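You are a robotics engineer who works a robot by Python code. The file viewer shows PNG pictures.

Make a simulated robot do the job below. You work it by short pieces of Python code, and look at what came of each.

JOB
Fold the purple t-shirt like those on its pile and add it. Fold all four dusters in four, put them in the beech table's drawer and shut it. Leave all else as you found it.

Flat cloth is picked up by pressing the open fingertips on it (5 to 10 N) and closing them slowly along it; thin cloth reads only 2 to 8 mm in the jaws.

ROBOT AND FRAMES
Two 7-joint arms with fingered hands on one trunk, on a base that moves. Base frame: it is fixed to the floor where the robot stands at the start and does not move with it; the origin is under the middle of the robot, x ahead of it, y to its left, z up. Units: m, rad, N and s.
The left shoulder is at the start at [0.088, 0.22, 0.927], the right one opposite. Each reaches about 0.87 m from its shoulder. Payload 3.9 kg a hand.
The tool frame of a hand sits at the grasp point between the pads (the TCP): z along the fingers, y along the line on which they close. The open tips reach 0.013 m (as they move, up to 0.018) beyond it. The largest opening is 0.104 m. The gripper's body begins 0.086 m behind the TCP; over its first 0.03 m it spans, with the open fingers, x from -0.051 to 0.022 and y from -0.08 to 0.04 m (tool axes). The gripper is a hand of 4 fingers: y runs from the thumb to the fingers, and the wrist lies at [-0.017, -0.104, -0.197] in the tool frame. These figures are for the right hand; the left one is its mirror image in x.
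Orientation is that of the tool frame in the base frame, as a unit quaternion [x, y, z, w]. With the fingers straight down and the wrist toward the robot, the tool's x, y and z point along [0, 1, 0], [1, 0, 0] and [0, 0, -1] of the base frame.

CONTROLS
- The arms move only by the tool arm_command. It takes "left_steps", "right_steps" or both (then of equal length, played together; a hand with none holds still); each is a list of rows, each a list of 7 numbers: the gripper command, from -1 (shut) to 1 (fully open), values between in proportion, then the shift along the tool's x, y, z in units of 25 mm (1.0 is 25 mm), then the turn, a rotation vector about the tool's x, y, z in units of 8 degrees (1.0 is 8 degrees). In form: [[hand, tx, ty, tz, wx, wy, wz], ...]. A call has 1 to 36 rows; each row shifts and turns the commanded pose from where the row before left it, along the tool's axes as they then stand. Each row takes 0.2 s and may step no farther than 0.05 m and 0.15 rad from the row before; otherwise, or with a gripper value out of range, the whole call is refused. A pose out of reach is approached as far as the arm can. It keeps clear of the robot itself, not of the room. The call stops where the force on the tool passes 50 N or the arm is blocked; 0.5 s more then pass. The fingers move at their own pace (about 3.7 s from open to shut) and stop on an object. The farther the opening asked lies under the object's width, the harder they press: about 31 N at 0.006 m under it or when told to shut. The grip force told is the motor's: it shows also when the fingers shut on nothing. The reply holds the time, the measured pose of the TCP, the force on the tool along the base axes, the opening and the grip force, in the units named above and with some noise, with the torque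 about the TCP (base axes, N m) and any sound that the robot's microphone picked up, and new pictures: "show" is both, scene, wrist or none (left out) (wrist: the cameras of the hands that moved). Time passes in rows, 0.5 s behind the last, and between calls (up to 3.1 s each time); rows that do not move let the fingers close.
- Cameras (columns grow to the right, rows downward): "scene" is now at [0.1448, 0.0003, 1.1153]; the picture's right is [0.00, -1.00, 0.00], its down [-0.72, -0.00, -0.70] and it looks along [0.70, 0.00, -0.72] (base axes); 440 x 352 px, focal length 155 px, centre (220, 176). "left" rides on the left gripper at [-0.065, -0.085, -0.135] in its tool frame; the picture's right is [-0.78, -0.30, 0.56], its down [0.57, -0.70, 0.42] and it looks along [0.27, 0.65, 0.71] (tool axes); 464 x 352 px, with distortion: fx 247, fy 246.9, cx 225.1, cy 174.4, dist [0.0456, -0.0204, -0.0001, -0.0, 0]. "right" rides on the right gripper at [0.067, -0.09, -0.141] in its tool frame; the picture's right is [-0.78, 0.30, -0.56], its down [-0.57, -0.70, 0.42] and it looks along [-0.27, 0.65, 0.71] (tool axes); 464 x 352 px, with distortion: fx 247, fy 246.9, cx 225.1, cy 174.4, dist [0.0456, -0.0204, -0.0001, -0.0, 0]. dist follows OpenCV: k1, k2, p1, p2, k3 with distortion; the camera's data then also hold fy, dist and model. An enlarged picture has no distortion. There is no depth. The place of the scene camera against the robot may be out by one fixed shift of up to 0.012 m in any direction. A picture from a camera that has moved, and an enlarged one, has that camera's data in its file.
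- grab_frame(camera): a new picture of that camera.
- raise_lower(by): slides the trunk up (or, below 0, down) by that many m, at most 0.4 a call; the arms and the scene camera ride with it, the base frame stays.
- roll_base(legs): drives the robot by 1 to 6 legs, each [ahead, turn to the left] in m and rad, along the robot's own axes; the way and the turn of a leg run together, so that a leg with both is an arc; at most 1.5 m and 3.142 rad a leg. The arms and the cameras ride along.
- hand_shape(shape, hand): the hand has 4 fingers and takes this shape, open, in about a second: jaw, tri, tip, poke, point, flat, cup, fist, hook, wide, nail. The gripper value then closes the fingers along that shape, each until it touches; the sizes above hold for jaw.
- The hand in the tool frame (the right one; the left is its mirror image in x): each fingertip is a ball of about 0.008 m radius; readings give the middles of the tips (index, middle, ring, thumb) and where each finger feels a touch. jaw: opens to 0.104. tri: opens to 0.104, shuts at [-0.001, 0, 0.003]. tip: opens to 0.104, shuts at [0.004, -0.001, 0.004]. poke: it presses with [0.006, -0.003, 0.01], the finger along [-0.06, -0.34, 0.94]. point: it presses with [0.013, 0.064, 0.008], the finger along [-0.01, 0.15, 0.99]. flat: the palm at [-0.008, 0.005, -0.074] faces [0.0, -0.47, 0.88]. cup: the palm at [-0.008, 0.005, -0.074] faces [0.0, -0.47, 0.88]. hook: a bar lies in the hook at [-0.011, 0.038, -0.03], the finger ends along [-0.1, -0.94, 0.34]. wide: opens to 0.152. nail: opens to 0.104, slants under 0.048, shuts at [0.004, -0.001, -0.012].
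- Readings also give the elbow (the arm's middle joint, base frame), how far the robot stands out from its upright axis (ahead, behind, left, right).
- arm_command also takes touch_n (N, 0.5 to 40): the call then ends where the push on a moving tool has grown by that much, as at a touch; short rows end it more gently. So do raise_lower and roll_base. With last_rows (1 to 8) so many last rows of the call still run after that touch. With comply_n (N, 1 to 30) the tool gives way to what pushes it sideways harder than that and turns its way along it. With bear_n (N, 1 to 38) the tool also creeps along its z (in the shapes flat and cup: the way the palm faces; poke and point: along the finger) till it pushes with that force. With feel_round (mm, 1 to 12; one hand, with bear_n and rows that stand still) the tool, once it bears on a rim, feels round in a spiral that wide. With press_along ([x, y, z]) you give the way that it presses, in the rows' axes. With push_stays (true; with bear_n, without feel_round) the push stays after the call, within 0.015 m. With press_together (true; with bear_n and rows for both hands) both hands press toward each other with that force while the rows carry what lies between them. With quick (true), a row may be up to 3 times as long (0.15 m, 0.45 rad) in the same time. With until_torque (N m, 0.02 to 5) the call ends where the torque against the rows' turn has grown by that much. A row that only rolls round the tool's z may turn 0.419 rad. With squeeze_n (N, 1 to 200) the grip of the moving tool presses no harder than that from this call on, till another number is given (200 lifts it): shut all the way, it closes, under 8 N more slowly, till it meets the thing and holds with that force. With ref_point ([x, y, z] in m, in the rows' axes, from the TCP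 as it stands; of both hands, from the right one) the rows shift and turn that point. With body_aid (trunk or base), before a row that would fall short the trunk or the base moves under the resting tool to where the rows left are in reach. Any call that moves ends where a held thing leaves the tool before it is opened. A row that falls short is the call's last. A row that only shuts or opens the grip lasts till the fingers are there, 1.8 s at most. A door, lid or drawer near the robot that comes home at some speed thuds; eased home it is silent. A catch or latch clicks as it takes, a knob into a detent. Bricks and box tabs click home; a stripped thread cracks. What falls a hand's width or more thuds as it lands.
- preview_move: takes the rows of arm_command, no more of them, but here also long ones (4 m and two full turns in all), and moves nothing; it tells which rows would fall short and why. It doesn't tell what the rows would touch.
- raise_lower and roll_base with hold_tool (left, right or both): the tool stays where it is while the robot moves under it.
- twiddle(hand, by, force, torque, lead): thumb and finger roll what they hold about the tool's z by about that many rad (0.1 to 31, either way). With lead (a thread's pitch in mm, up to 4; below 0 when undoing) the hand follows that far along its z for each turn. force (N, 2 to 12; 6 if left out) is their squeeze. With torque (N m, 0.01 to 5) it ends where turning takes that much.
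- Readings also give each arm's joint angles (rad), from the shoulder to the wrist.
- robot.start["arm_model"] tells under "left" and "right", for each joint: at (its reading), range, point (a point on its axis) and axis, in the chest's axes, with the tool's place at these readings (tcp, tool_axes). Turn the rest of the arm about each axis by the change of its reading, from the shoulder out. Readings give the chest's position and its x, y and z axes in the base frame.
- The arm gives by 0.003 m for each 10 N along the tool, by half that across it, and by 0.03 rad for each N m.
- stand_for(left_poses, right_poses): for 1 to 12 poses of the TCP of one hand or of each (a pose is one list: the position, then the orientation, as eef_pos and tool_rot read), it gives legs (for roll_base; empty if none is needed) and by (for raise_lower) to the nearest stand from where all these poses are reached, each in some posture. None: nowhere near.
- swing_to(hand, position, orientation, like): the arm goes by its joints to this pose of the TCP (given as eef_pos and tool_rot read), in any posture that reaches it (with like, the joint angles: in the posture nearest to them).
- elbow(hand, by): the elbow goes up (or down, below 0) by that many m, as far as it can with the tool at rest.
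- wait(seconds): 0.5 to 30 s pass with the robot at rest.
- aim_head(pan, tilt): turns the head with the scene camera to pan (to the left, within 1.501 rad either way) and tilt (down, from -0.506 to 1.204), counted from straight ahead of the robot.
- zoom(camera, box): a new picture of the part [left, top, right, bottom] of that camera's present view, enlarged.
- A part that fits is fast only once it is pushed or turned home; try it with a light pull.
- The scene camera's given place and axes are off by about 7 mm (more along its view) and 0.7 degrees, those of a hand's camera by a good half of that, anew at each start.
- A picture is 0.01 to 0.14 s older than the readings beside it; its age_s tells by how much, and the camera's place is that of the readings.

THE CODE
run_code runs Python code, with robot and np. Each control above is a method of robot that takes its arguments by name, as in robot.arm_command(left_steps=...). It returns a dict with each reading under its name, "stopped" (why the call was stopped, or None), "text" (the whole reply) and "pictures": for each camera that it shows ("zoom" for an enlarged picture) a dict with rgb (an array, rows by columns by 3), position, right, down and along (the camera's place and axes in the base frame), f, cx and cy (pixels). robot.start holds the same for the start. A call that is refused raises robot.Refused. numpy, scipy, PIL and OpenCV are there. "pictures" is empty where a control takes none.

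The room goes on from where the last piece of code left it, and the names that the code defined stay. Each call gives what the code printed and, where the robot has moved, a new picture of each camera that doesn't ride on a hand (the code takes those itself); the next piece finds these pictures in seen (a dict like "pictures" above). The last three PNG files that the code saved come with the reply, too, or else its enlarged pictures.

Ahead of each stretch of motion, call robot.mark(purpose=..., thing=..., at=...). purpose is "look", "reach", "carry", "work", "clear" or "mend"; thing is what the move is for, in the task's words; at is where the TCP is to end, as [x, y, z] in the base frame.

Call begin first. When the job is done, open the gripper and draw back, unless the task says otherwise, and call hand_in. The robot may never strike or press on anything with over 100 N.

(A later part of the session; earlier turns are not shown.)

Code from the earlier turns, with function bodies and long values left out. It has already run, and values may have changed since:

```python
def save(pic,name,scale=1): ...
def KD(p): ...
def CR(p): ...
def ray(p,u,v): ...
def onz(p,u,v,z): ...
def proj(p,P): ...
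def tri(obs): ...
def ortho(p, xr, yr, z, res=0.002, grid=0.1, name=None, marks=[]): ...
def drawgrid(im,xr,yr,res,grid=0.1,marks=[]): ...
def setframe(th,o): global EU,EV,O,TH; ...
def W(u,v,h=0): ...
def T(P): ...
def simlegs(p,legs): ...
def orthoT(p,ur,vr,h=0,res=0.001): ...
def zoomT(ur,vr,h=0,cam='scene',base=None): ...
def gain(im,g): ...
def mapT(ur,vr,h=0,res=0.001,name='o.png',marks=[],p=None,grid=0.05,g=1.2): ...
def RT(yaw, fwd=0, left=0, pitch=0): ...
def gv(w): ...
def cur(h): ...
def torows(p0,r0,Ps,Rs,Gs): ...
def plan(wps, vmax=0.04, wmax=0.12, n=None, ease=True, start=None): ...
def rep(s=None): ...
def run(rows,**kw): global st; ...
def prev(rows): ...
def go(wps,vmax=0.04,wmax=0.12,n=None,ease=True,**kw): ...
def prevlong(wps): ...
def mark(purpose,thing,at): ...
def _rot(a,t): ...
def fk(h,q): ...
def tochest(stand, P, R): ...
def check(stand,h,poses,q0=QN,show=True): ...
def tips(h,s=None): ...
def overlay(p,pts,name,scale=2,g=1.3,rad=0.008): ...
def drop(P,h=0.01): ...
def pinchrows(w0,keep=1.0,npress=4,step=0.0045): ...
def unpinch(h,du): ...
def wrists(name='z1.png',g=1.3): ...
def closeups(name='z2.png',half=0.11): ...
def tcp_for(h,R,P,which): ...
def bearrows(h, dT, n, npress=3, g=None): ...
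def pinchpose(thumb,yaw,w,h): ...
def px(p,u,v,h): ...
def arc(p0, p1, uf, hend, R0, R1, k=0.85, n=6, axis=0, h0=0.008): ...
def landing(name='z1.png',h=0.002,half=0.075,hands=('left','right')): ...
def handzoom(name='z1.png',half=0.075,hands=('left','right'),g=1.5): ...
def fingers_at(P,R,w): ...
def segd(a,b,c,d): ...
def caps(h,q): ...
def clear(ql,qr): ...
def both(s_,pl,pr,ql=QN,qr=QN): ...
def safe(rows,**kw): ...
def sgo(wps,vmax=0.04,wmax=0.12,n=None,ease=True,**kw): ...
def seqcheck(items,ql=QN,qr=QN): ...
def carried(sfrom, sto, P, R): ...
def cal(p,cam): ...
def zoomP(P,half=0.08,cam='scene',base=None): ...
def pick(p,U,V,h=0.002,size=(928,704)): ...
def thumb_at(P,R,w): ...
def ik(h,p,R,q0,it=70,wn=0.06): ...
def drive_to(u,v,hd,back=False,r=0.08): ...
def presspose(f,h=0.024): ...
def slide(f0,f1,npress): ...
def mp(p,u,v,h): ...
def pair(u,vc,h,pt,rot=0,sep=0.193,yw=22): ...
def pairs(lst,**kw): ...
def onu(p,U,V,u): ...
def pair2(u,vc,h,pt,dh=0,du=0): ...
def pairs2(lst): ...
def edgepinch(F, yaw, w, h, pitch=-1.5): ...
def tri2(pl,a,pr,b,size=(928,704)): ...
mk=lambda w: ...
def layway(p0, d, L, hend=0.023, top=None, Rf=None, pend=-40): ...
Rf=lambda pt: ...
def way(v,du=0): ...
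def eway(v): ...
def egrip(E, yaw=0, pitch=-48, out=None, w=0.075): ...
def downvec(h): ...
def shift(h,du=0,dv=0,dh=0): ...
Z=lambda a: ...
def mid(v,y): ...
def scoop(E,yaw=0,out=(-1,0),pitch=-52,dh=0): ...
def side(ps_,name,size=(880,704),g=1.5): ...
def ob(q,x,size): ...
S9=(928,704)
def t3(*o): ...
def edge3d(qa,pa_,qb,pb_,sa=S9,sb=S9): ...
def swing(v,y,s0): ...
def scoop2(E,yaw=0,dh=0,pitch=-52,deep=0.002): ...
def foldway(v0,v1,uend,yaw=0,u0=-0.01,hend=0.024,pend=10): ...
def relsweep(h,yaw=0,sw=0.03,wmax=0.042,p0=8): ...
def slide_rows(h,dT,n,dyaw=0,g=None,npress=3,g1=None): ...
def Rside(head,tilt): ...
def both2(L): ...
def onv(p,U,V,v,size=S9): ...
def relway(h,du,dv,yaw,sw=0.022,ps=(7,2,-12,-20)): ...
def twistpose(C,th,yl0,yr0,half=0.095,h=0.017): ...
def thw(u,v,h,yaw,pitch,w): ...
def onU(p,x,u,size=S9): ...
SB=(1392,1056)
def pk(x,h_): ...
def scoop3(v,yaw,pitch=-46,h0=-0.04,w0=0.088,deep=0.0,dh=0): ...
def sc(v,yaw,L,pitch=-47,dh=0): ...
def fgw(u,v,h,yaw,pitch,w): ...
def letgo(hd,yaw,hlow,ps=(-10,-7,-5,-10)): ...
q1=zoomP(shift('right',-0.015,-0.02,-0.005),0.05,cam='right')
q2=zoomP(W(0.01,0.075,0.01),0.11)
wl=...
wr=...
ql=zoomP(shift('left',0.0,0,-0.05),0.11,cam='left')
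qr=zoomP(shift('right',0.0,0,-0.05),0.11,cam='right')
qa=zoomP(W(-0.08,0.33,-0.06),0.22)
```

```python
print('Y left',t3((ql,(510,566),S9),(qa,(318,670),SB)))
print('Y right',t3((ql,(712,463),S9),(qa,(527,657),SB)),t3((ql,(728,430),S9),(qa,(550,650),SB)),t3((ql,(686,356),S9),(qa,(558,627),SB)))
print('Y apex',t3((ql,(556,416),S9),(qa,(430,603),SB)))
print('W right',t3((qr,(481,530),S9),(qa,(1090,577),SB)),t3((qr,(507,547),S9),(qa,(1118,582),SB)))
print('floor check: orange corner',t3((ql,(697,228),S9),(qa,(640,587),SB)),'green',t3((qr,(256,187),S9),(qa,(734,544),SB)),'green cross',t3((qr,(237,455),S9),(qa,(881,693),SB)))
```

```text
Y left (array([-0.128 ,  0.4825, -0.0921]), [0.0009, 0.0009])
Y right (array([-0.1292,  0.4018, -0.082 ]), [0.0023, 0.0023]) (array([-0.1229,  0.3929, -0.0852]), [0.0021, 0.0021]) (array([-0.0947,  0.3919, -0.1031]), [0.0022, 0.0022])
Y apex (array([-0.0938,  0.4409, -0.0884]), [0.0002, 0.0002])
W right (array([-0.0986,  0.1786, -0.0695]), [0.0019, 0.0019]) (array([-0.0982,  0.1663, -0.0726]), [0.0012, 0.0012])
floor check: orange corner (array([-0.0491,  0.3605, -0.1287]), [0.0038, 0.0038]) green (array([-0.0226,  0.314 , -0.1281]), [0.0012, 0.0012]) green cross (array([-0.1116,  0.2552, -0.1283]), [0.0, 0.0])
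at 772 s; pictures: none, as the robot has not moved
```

```python
wl=[(W(-0.064,0.44,-0.006),RT(0,pitch=-6),-1),(W(-0.068,0.44,-0.028),RT(1,pitch=-10),-1),(W(-0.09,0.439,-0.034),RT(2,pitch=-10),-1),(W(-0.118,0.438,-0.043),RT(2,pitch=-10),-1)]
wr=[(W(-0.062,0.228,-0.012),RT(3,pitch=-8),-1),(W(-0.067,0.228,-0.038),RT(2,pitch=-12),-1),(W(-0.086,0.228,-0.045),RT(1,pitch=-12),-1),(W(-0.11,0.228,-0.053),RT(1,pitch=-12),-1)]
sgo({'left':wl,'right':wr},vmax=0.011,wmax=0.06)
rep()
ql=zoomP(shift('left',0.0,0,-0.05),0.11,cam='left'); qr=zoomP(shift('right',0.0,0,-0.05),0.11,cam='right'); side([ql,qr],'z1.png',S9,g=1.5)
qa=zoomP(W(-0.1,0.33,-0.09),0.22); side([qa],'z2.png',SB,g=1.4)
```

```text
left uvh [-0.1184  0.4383 -0.043 ] F [-0.3, 0.1, 0.5] w 0.0 gf 12.7 q [0.956, 0.92, -1.414, 1.871, 0.255, -1.105, 1.611]
right uvh [-0.1103  0.2275 -0.0527] F [0.2, 0.2, -0.1] w 0.0 gf 13.4 q [0.581, 0.754, -0.997, 1.803, 0.087, -1.082, 1.239]
stopped: None | t 774.8 | chest z 1.0995 | base [-0.7359  0.3376] -0.5
   left joints allow a turn about the tool's z of : [1.047, -1.047]
   right joints allow a turn about the tool's z of : [0.698, -1.047]
at 775 s; pictures: scene, z1.png, z2.png
```

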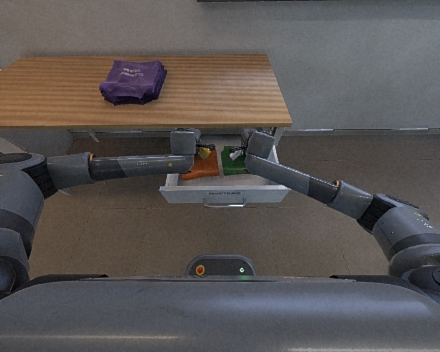

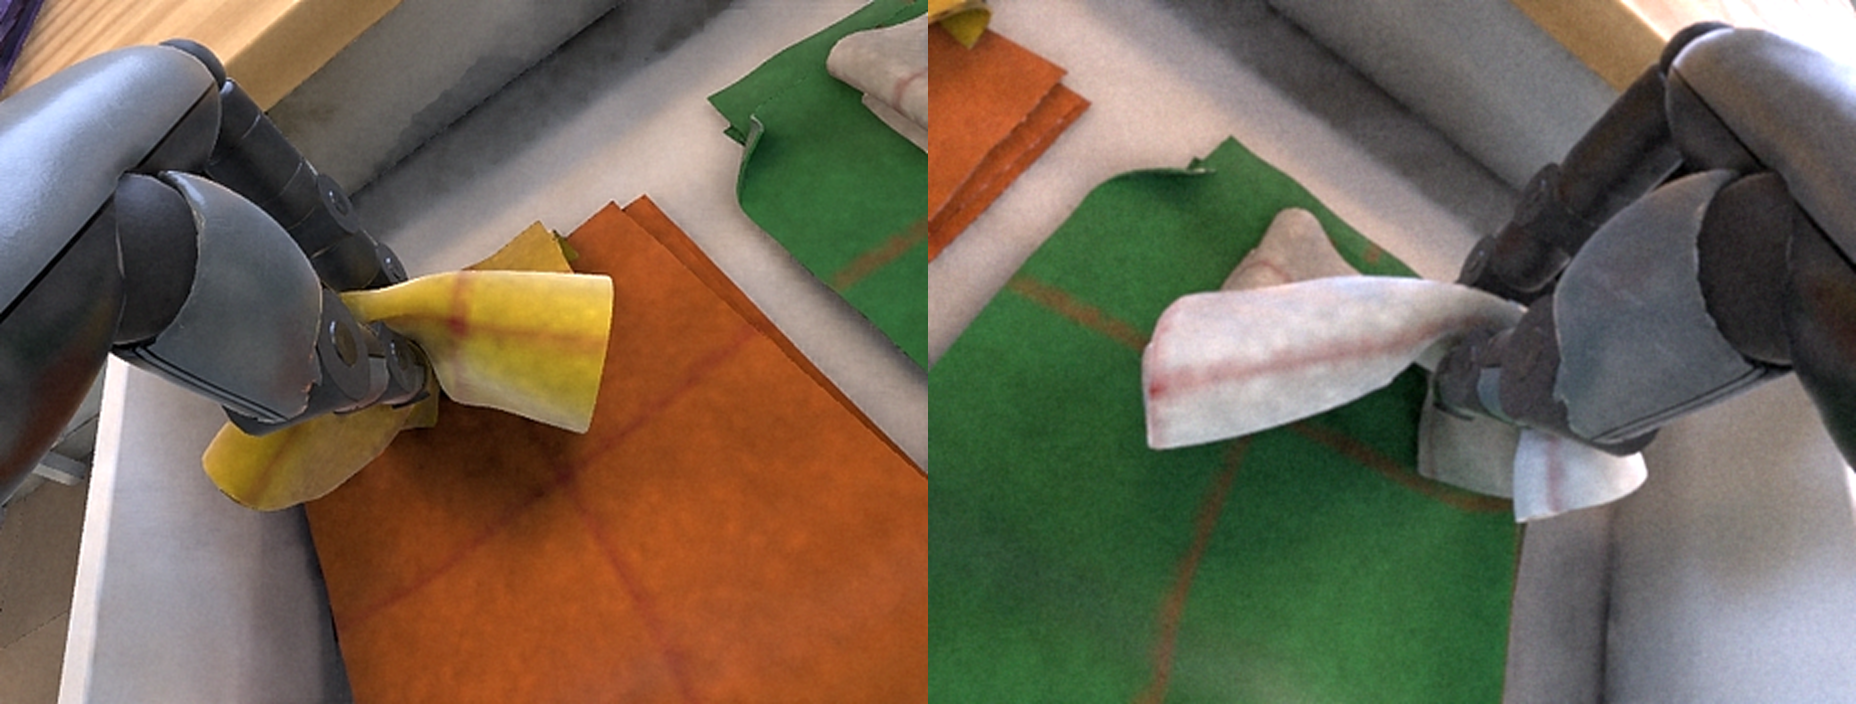

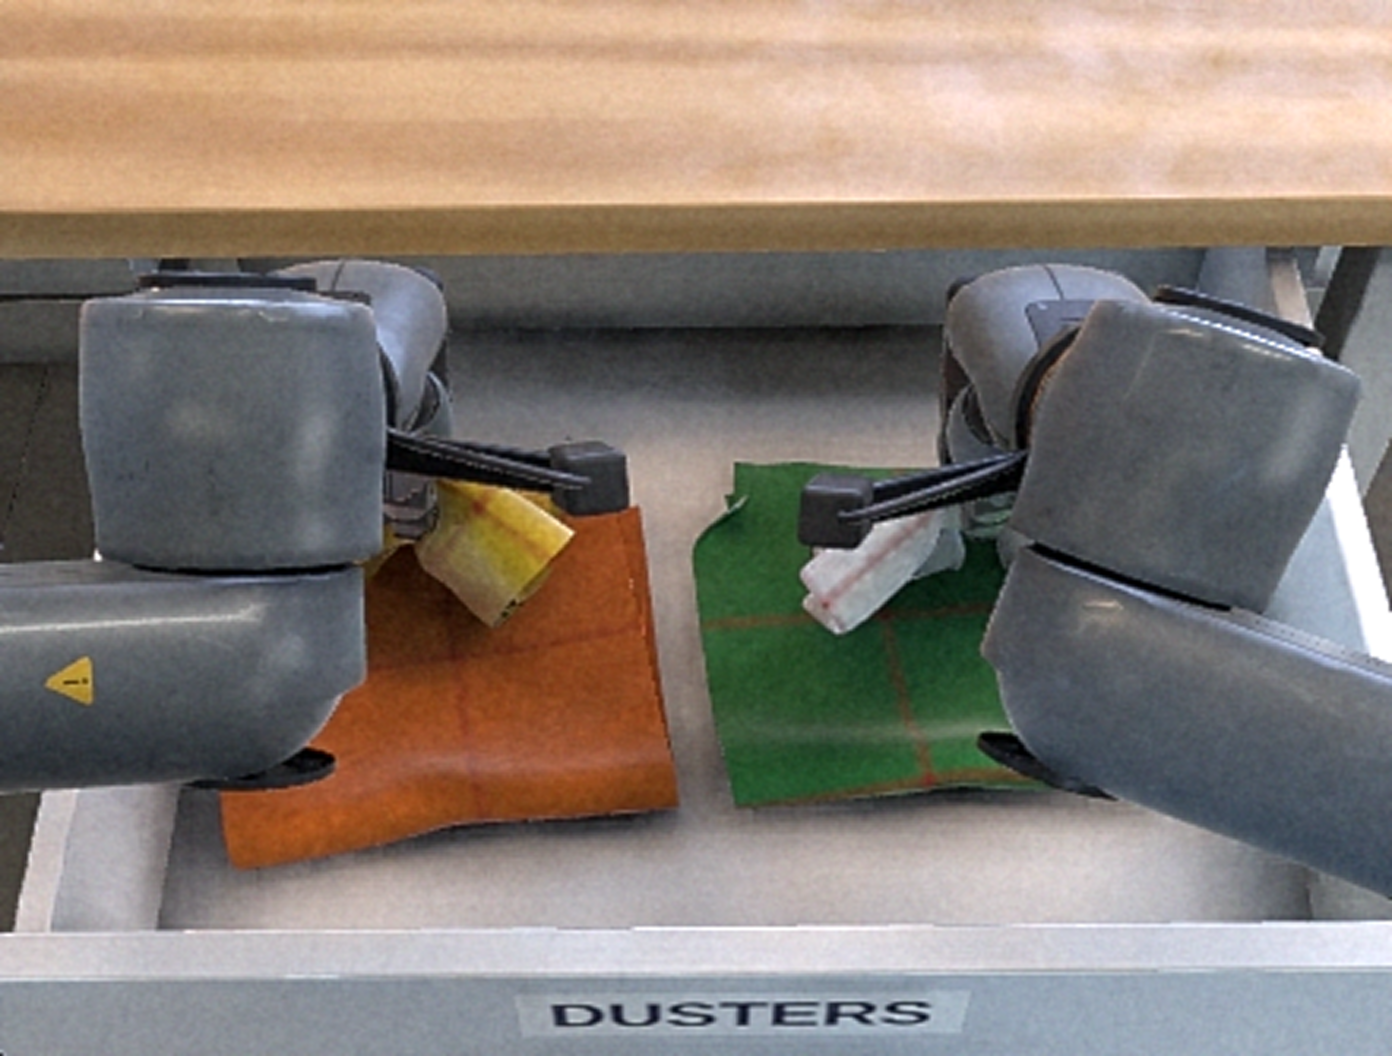

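```python
rep()
ql=robot.grab_frame(camera='left')['pictures']['left']
qr=robot.grab_frame(camera='right')['pictures']['right']
qs=robot.grab_frame(camera='scene')['pictures']['scene']
from PIL import Image
Image.fromarray(np.hstack([ql['rgb'],qr['rgb']])).resize((1856,704),Image.LANCZOS).save('/tmp/w.png')
Image.fromarray(qs['rgb']).resize((1320,1056),Image.LANCZOS).save('/tmp/s.png')
```

```text
left uvh [-0.1184  0.4383 -0.043 ] F [-0.3, 0.1, 0.5] w 0.0 gf 12.7 q [0.956, 0.92, -1.414, 1.871, 0.255, -1.105, 1.611]
right uvh [-0.1103  0.2275 -0.0527] F [0.2, 0.2, -0.1] w 0.0 gf 13.4 q [0.581, 0.754, -0.997, 1.803, 0.087, -1.082, 1.239]
stopped: None | t 774.8 | chest z 1.0995 | base [-0.7359  0.3376] -0.5
   left joints allow a turn about the tool's z of : [1.047, -1.047]
   right joints allow a turn about the tool's z of : [0.698, -1.047]
at 775 s; pictures: w.png, s.png
```

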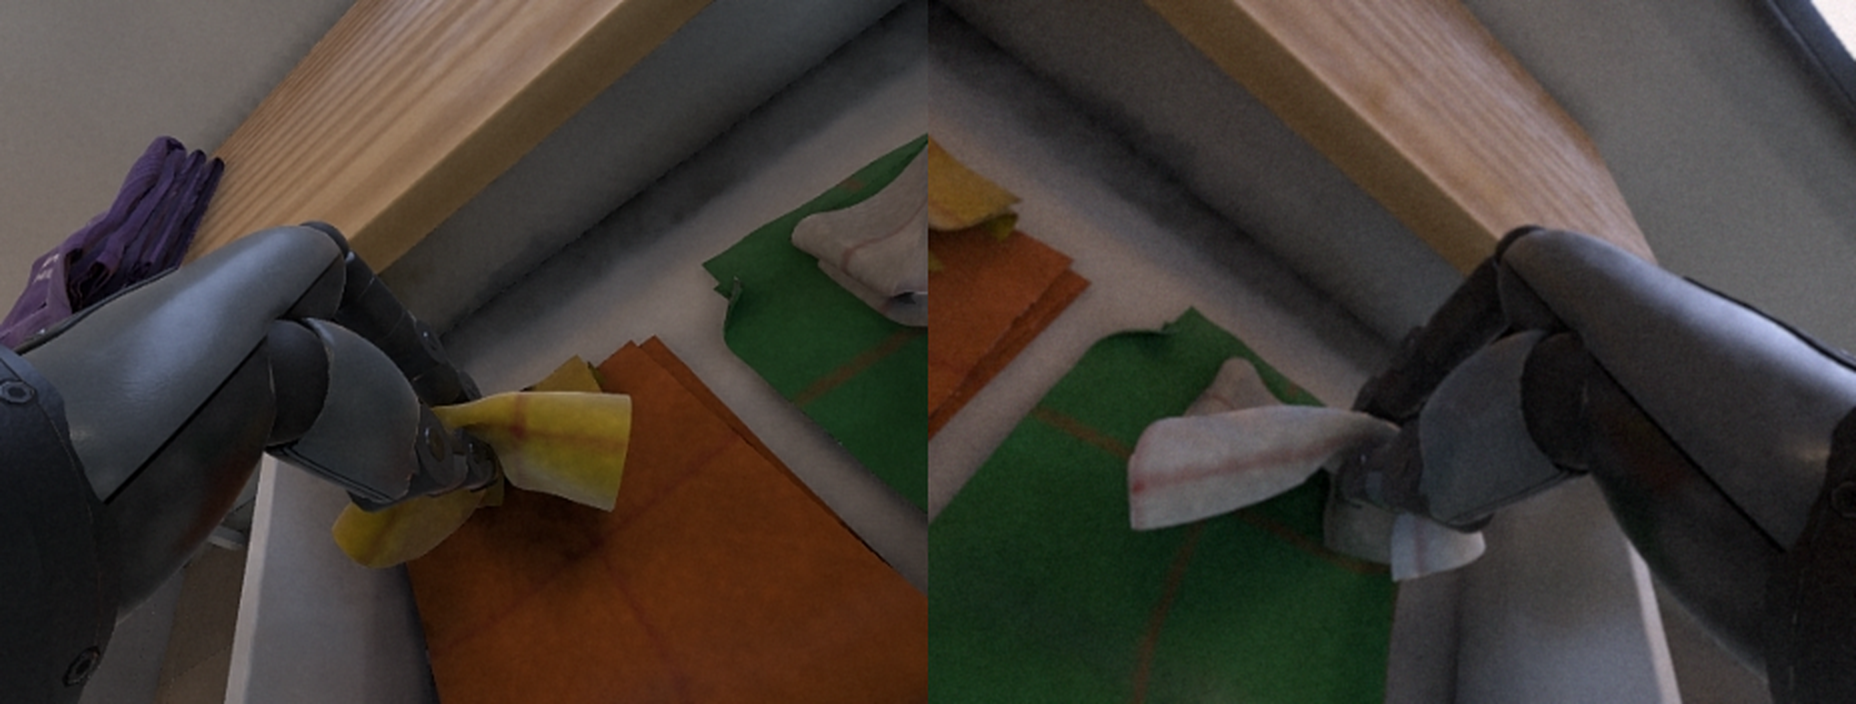

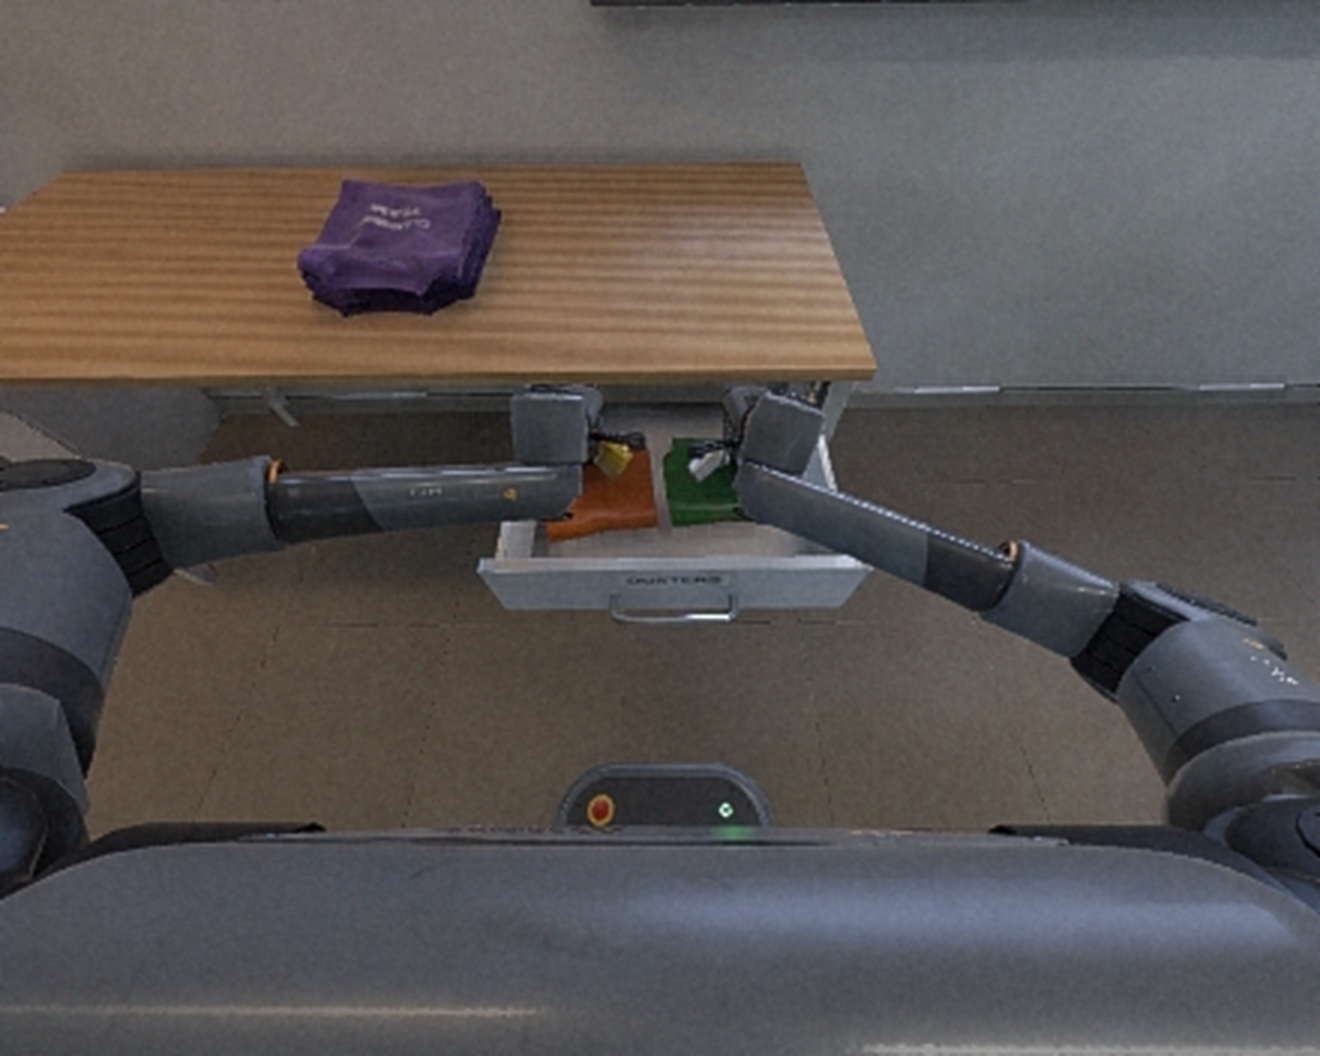

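```python
mark('carry','yellow and white dusters, into the drawer',W(-0.185,0.437,-0.103))
wps={'left':[(W(-0.14,0.4375,-0.063),RT(2,pitch=-10),None),(W(-0.164,0.437,-0.084),RT(2,pitch=-10),None)],
     'right':[(W(-0.13,0.2275,-0.068),RT(1,pitch=-12),None),(W(-0.15,0.228,-0.086),RT(1,pitch=-11),None)]}
ok=sgo(wps,vmax=0.012,wmax=0.06)
rep()
ql=cal(robot.grab_frame(camera='left')['pictures']['left'],'left')
qr=cal(robot.grab_frame(camera='right')['pictures']['right'],'right')
side([ql,qr],'/tmp/w.png',S9,1.5)
```

```text
left uvh [-0.1638  0.4368 -0.0837] F [-0.2, 0.2, 0.4] w 0.0 gf 13.1 q [0.855, 0.922, -1.466, 1.925, 0.103, -1.133, 1.705]
right uvh [-0.1502  0.2282 -0.0865] F [0.4, -0.2, 0.0] w 0.0 gf 13.7 q [0.48, 0.763, -1.023, 1.855, 0.0, -1.086, 1.283]
stopped: None | t 777.2 | chest z 1.0999 | base [-0.7359  0.3376] -0.5
   left joints allow a turn about the tool's z of : [6.283, -0.873]
   right joints allow a turn about the tool's z of : [0.698, -1.047]
at 777 s; pictures: scene, w.png
```

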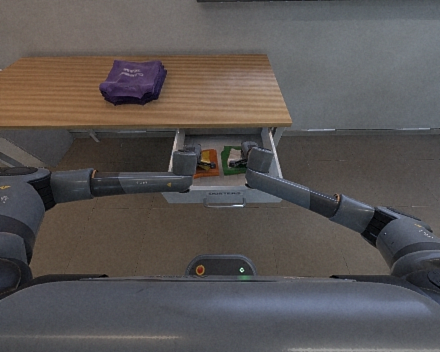

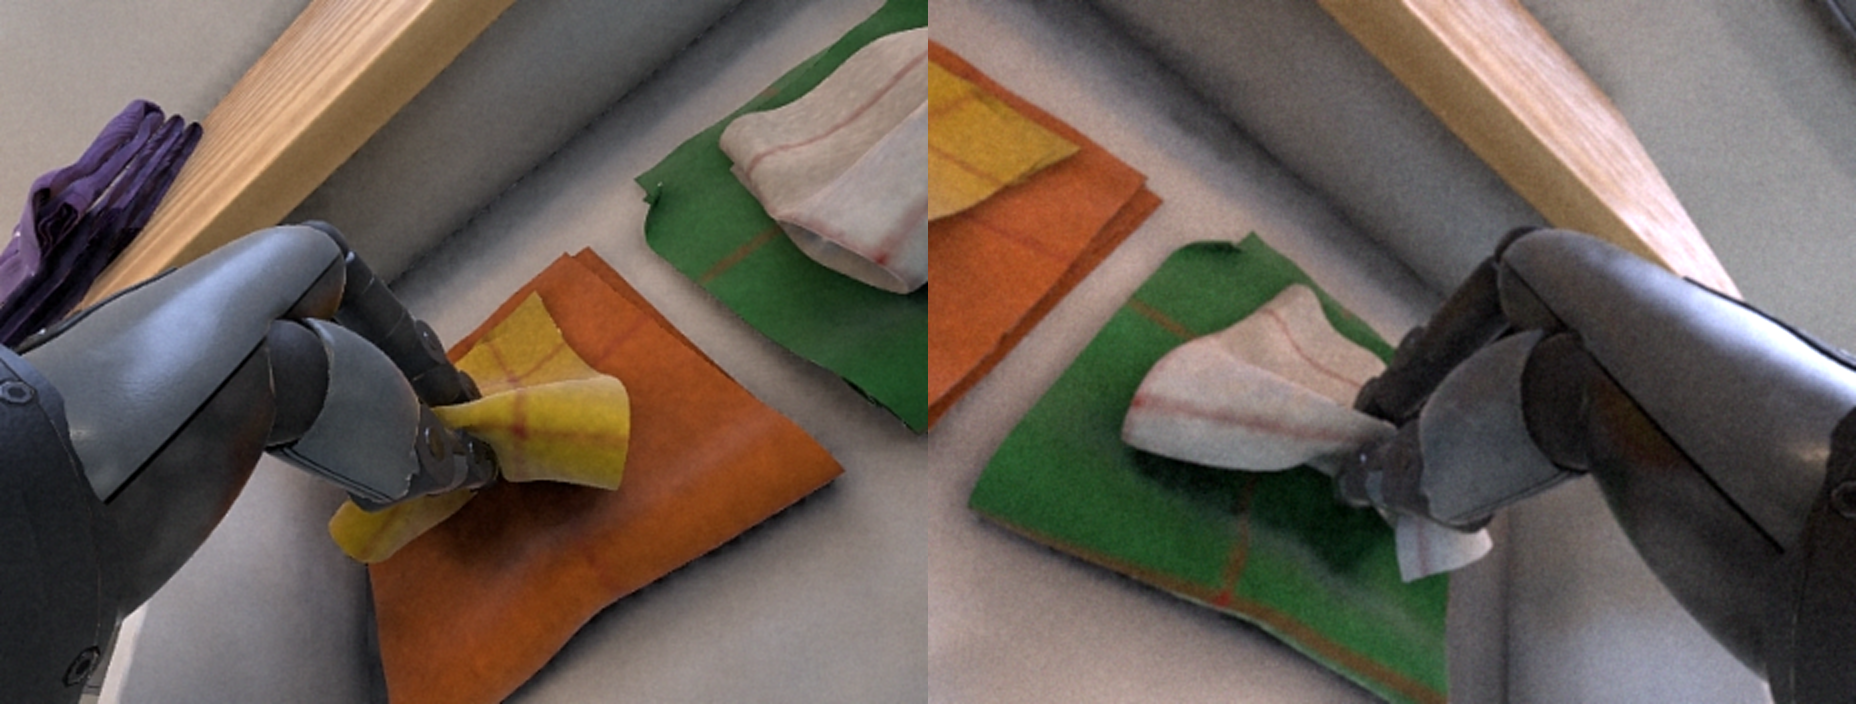

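```python
wps={'left':[(W(-0.176,0.437,-0.094),RT(2,pitch=-10),None),(W(-0.187,0.437,-0.102),RT(2,pitch=-9),None)],
     'right':[(W(-0.162,0.228,-0.095),RT(1,pitch=-11),None),(W(-0.174,0.228,-0.102),RT(1,pitch=-10),None)]}
ok=sgo(wps,vmax=0.010,wmax=0.06)
rep()
ql=cal(robot.grab_frame(camera='left')['pictures']['left'],'left')
qr=cal(robot.grab_frame(camera='right')['pictures']['right'],'right')
side([ql,qr],'/tmp/w.png',S9,1.5)
z=zoomP(W(-0.13,0.33,-0.125),0.26)
side([z],'/tmp/z.png',SB,1.5)
```

```text
left uvh [-0.1869  0.4369 -0.1028] F [-0.3, 0.4, 0.4] w 0.0 gf 12.7 q [0.81, 0.915, -1.487, 1.943, 0.058, -1.159, 1.731]
right uvh [-0.1732  0.2285 -0.1024] F [0.3, -0.2, 0.5] w 0.0 gf 13.2 q [0.431, 0.782, -1.051, 1.888, -0.051, -1.075, 1.33]
stopped: None | t 778.7 | chest z 1.1003 | base [-0.7359  0.3376] -0.5
   left joints allow a turn about the tool's z of : [6.283, -0.873]
   right joints allow a turn about the tool's z of : [0.698, -1.222]
at 779 s; pictures: scene, w.png, z.png
```

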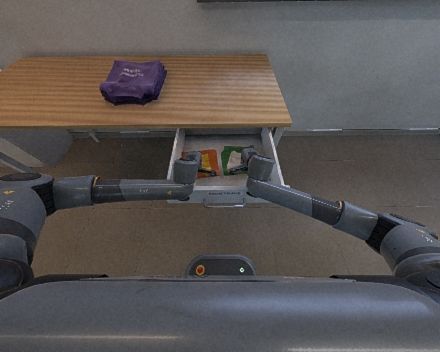

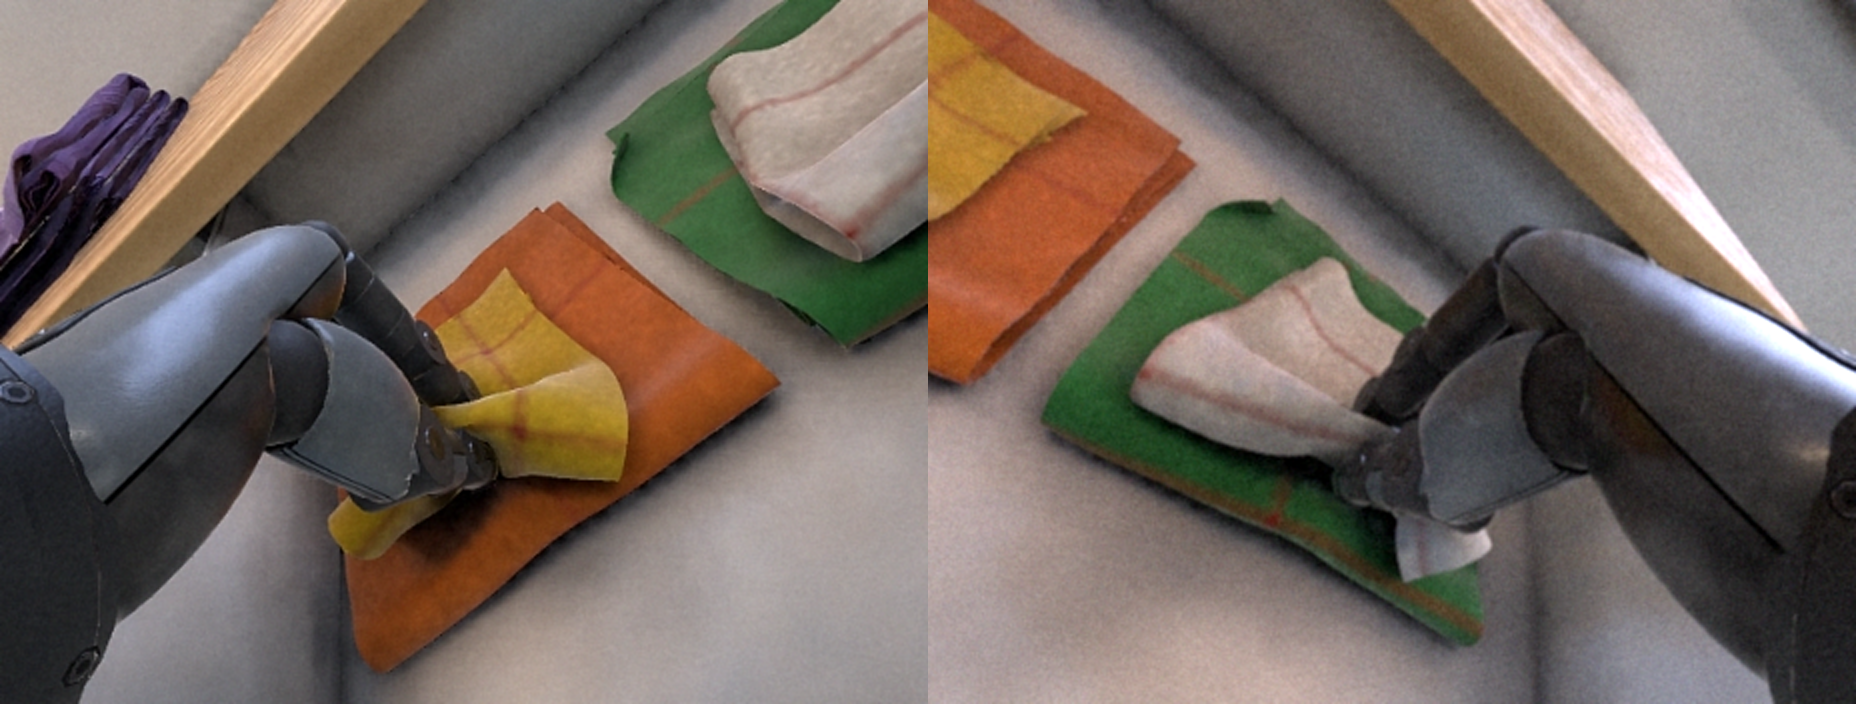

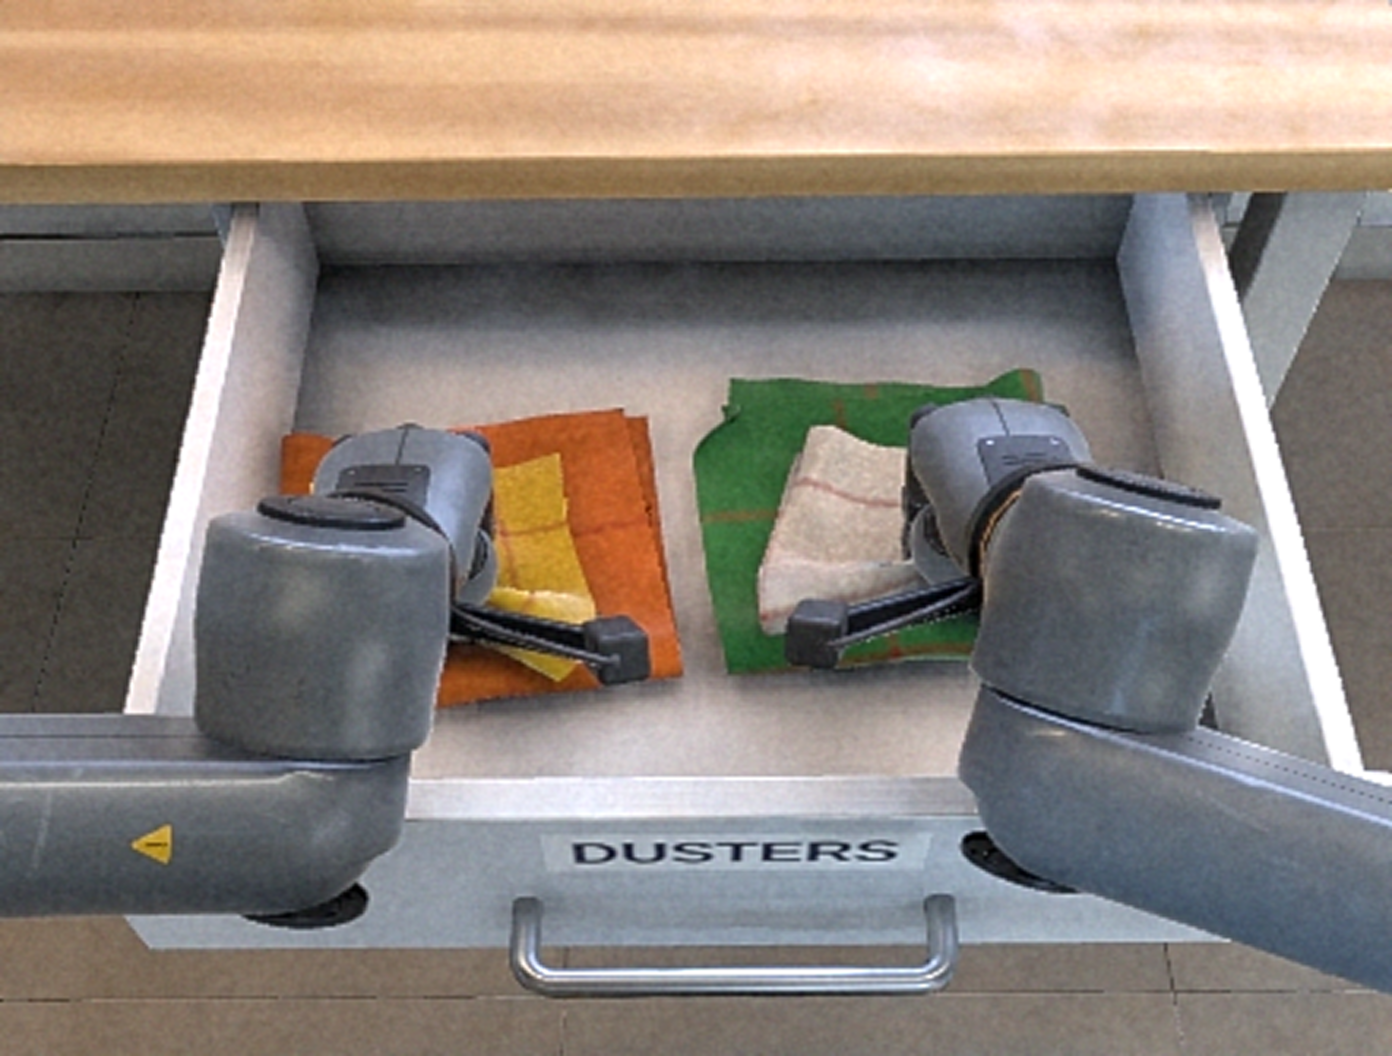

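```python
mark('clear','yellow and white dusters',W(-0.20,0.437,-0.03))
LG={'left':letgo('left',2,-0.107,ps=(-8,-6,-4,-8)),'right':letgo('right',1,-0.107,ps=(-9,-7,-5,-9))}
for h in LG: print(h,[np.round(T(w[0]),3) for w in LG[h]])
ok=sgo({h:LG[h][:3] for h in LG},vmax=0.02,wmax=0.06)
rep()
ql=cal(robot.grab_frame(camera='left')['pictures']['left'],'left')
qr=cal(robot.grab_frame(camera='right')['pictures']['right'],'right')
side([ql,qr],'/tmp/w.png',S9,1.5)
```

```text
left [array([-0.196,  0.436, -0.105]), array([-0.21 ,  0.436, -0.105]), array([-0.221,  0.436, -0.098]), array([-0.22 ,  0.435, -0.033])]
right [array([-0.183,  0.228, -0.106]), array([-0.197,  0.228, -0.105]), array([-0.207,  0.228, -0.098]), array([-0.206,  0.228, -0.034])]
left uvh [-0.2208  0.4357 -0.097 ] F [-0.4, 0.3, 0.3] w 0.0528 gf 0.1 q [0.813, 0.967, -1.492, 2.061, 0.141, -1.203, 1.709]
right uvh [-0.2076  0.2276 -0.0972] F [-0.1, -0.4, 0.0] w 0.0534 gf 0.2 q [0.41, 0.813, -1.038, 2.004, 0.049, -1.192, 1.283]
stopped: None | t 781.2 | chest z 1.0997 | base [-0.7359  0.3376] -0.5
   left joints allow a turn about the tool's z of : [6.283, -1.047]
   right joints allow a turn about the tool's z of : [0.698, -1.222]
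at 781 s; pictures: scene, w.png
```

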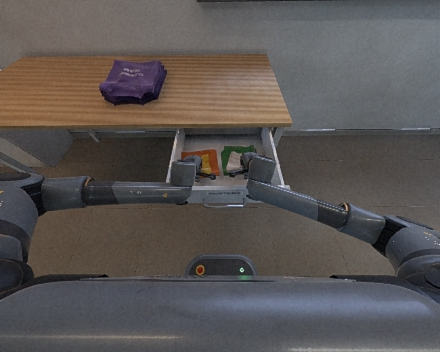

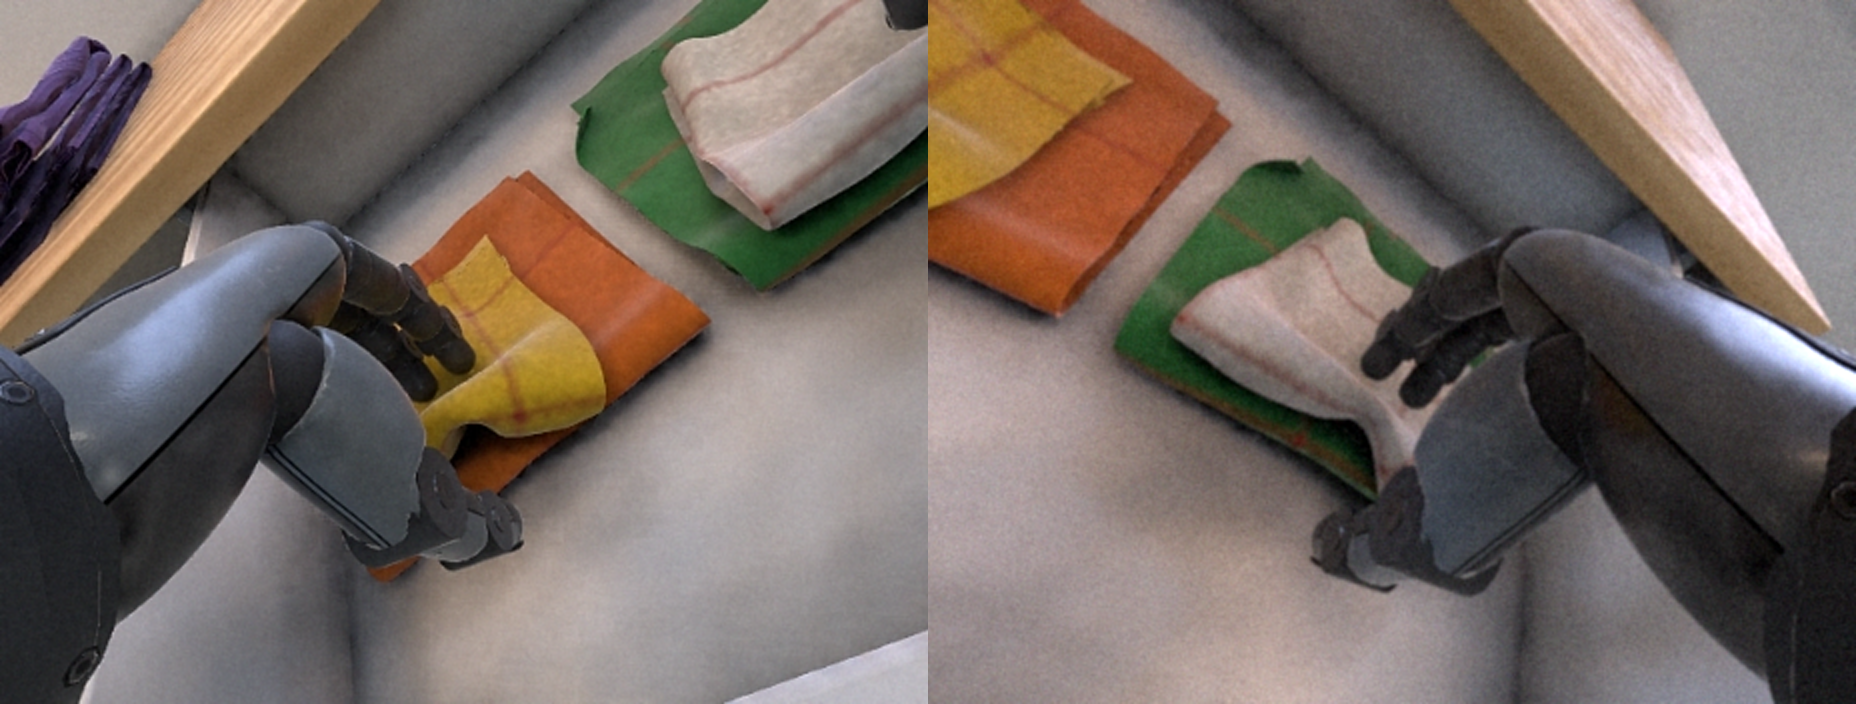

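```python
ok=sgo({h:LG[h][3:] for h in LG},vmax=0.025,wmax=0.06)
rep()
ql=cal(robot.grab_frame(camera='left')['pictures']['left'],'left')
qr=cal(robot.grab_frame(camera='right')['pictures']['right'],'right')
side([ql,qr],'/tmp/w.png',S9,1.5)
z=zoomP(W(-0.13,0.33,-0.125),0.26)
side([z],'/tmp/z.png',SB,1.5)
```

```text
left uvh [-0.2204  0.4353 -0.0333] F [-0.7, 0.3, 0.1] w 0.0621 gf 0.1 q [0.853, 1.042, -1.426, 2.213, 0.176, -1.293, 1.686]
right uvh [-0.2071  0.2275 -0.0344] F [0.1, -0.3, 0.5] w 0.0605 gf 0.0 q [0.433, 0.881, -0.988, 2.155, 0.063, -1.267, 1.281]
stopped: None | t 782.8 | chest z 1.0998 | base [-0.7359  0.3376] -0.5
   left joints allow a turn about the tool's z of : [1.222, -1.396]
   right joints allow a turn about the tool's z of : [0.698, -4.363]
at 783 s; pictures: scene, w.png, z.png
```

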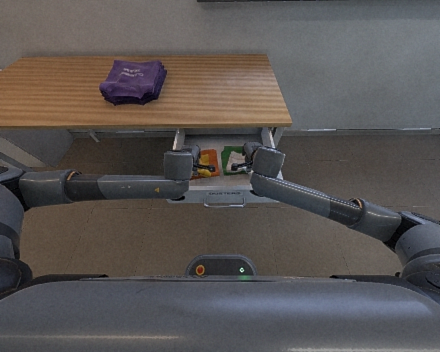

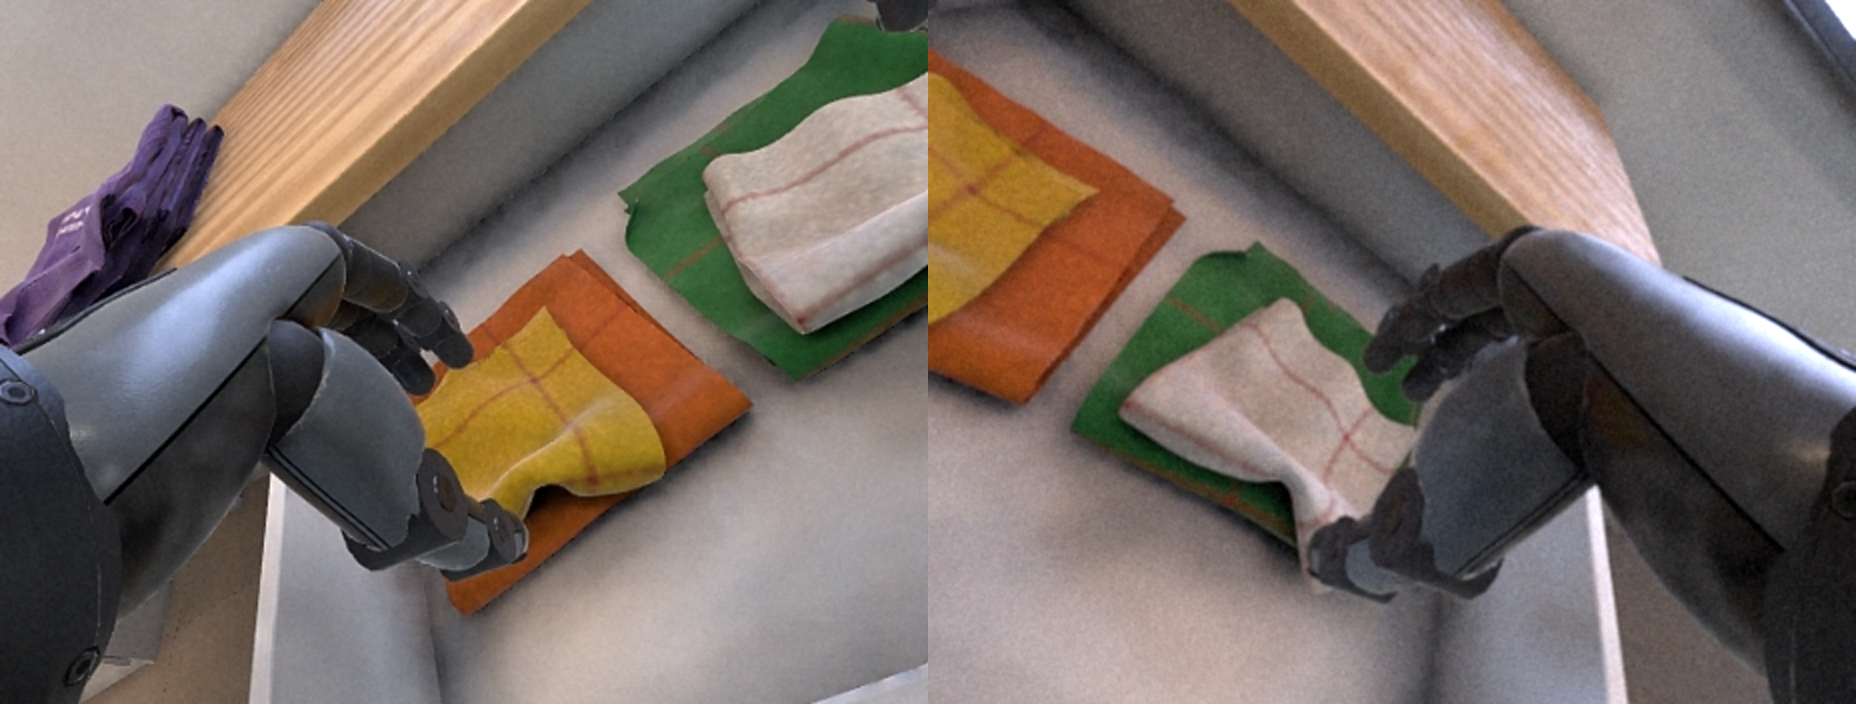

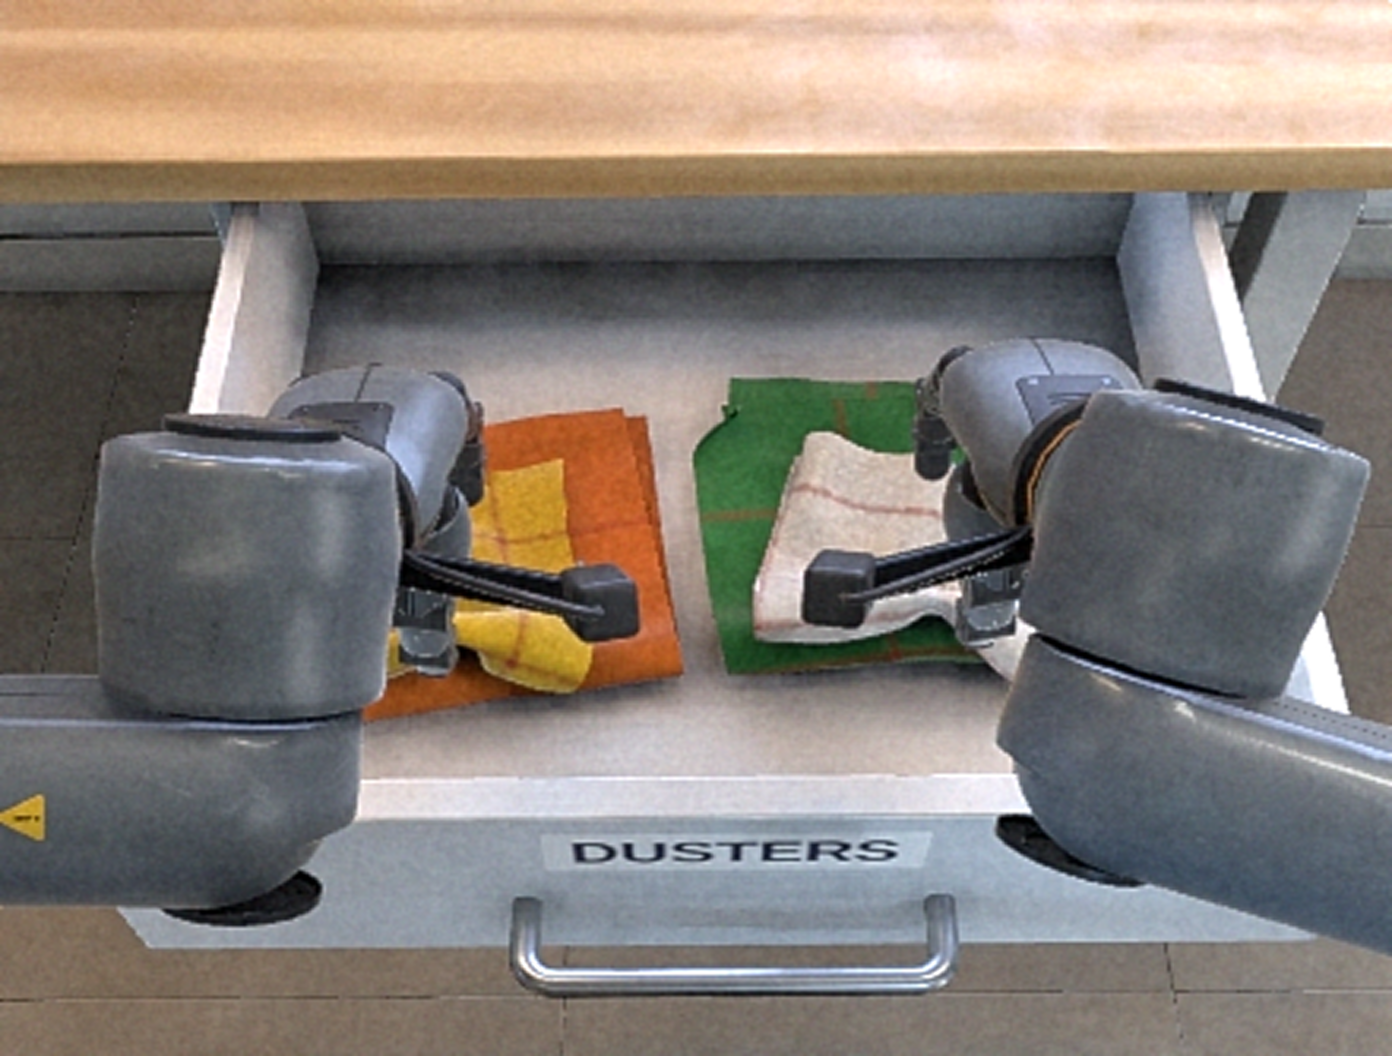

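```python
za=cal(robot.zoom(camera='left',box=[170,120,370,300])['pictures']['zoom'],'left')
zb=cal(robot.zoom(camera='right',box=[80,120,280,310])['pictures']['zoom'],'right')
side([za,zb],'/tmp/w.png',S9,1.5)
print(za['rgb'].shape,zb['rgb'].shape)
```

```text
(354, 464, 3) (354, 464, 3)
at 783 s; pictures: w.png
```

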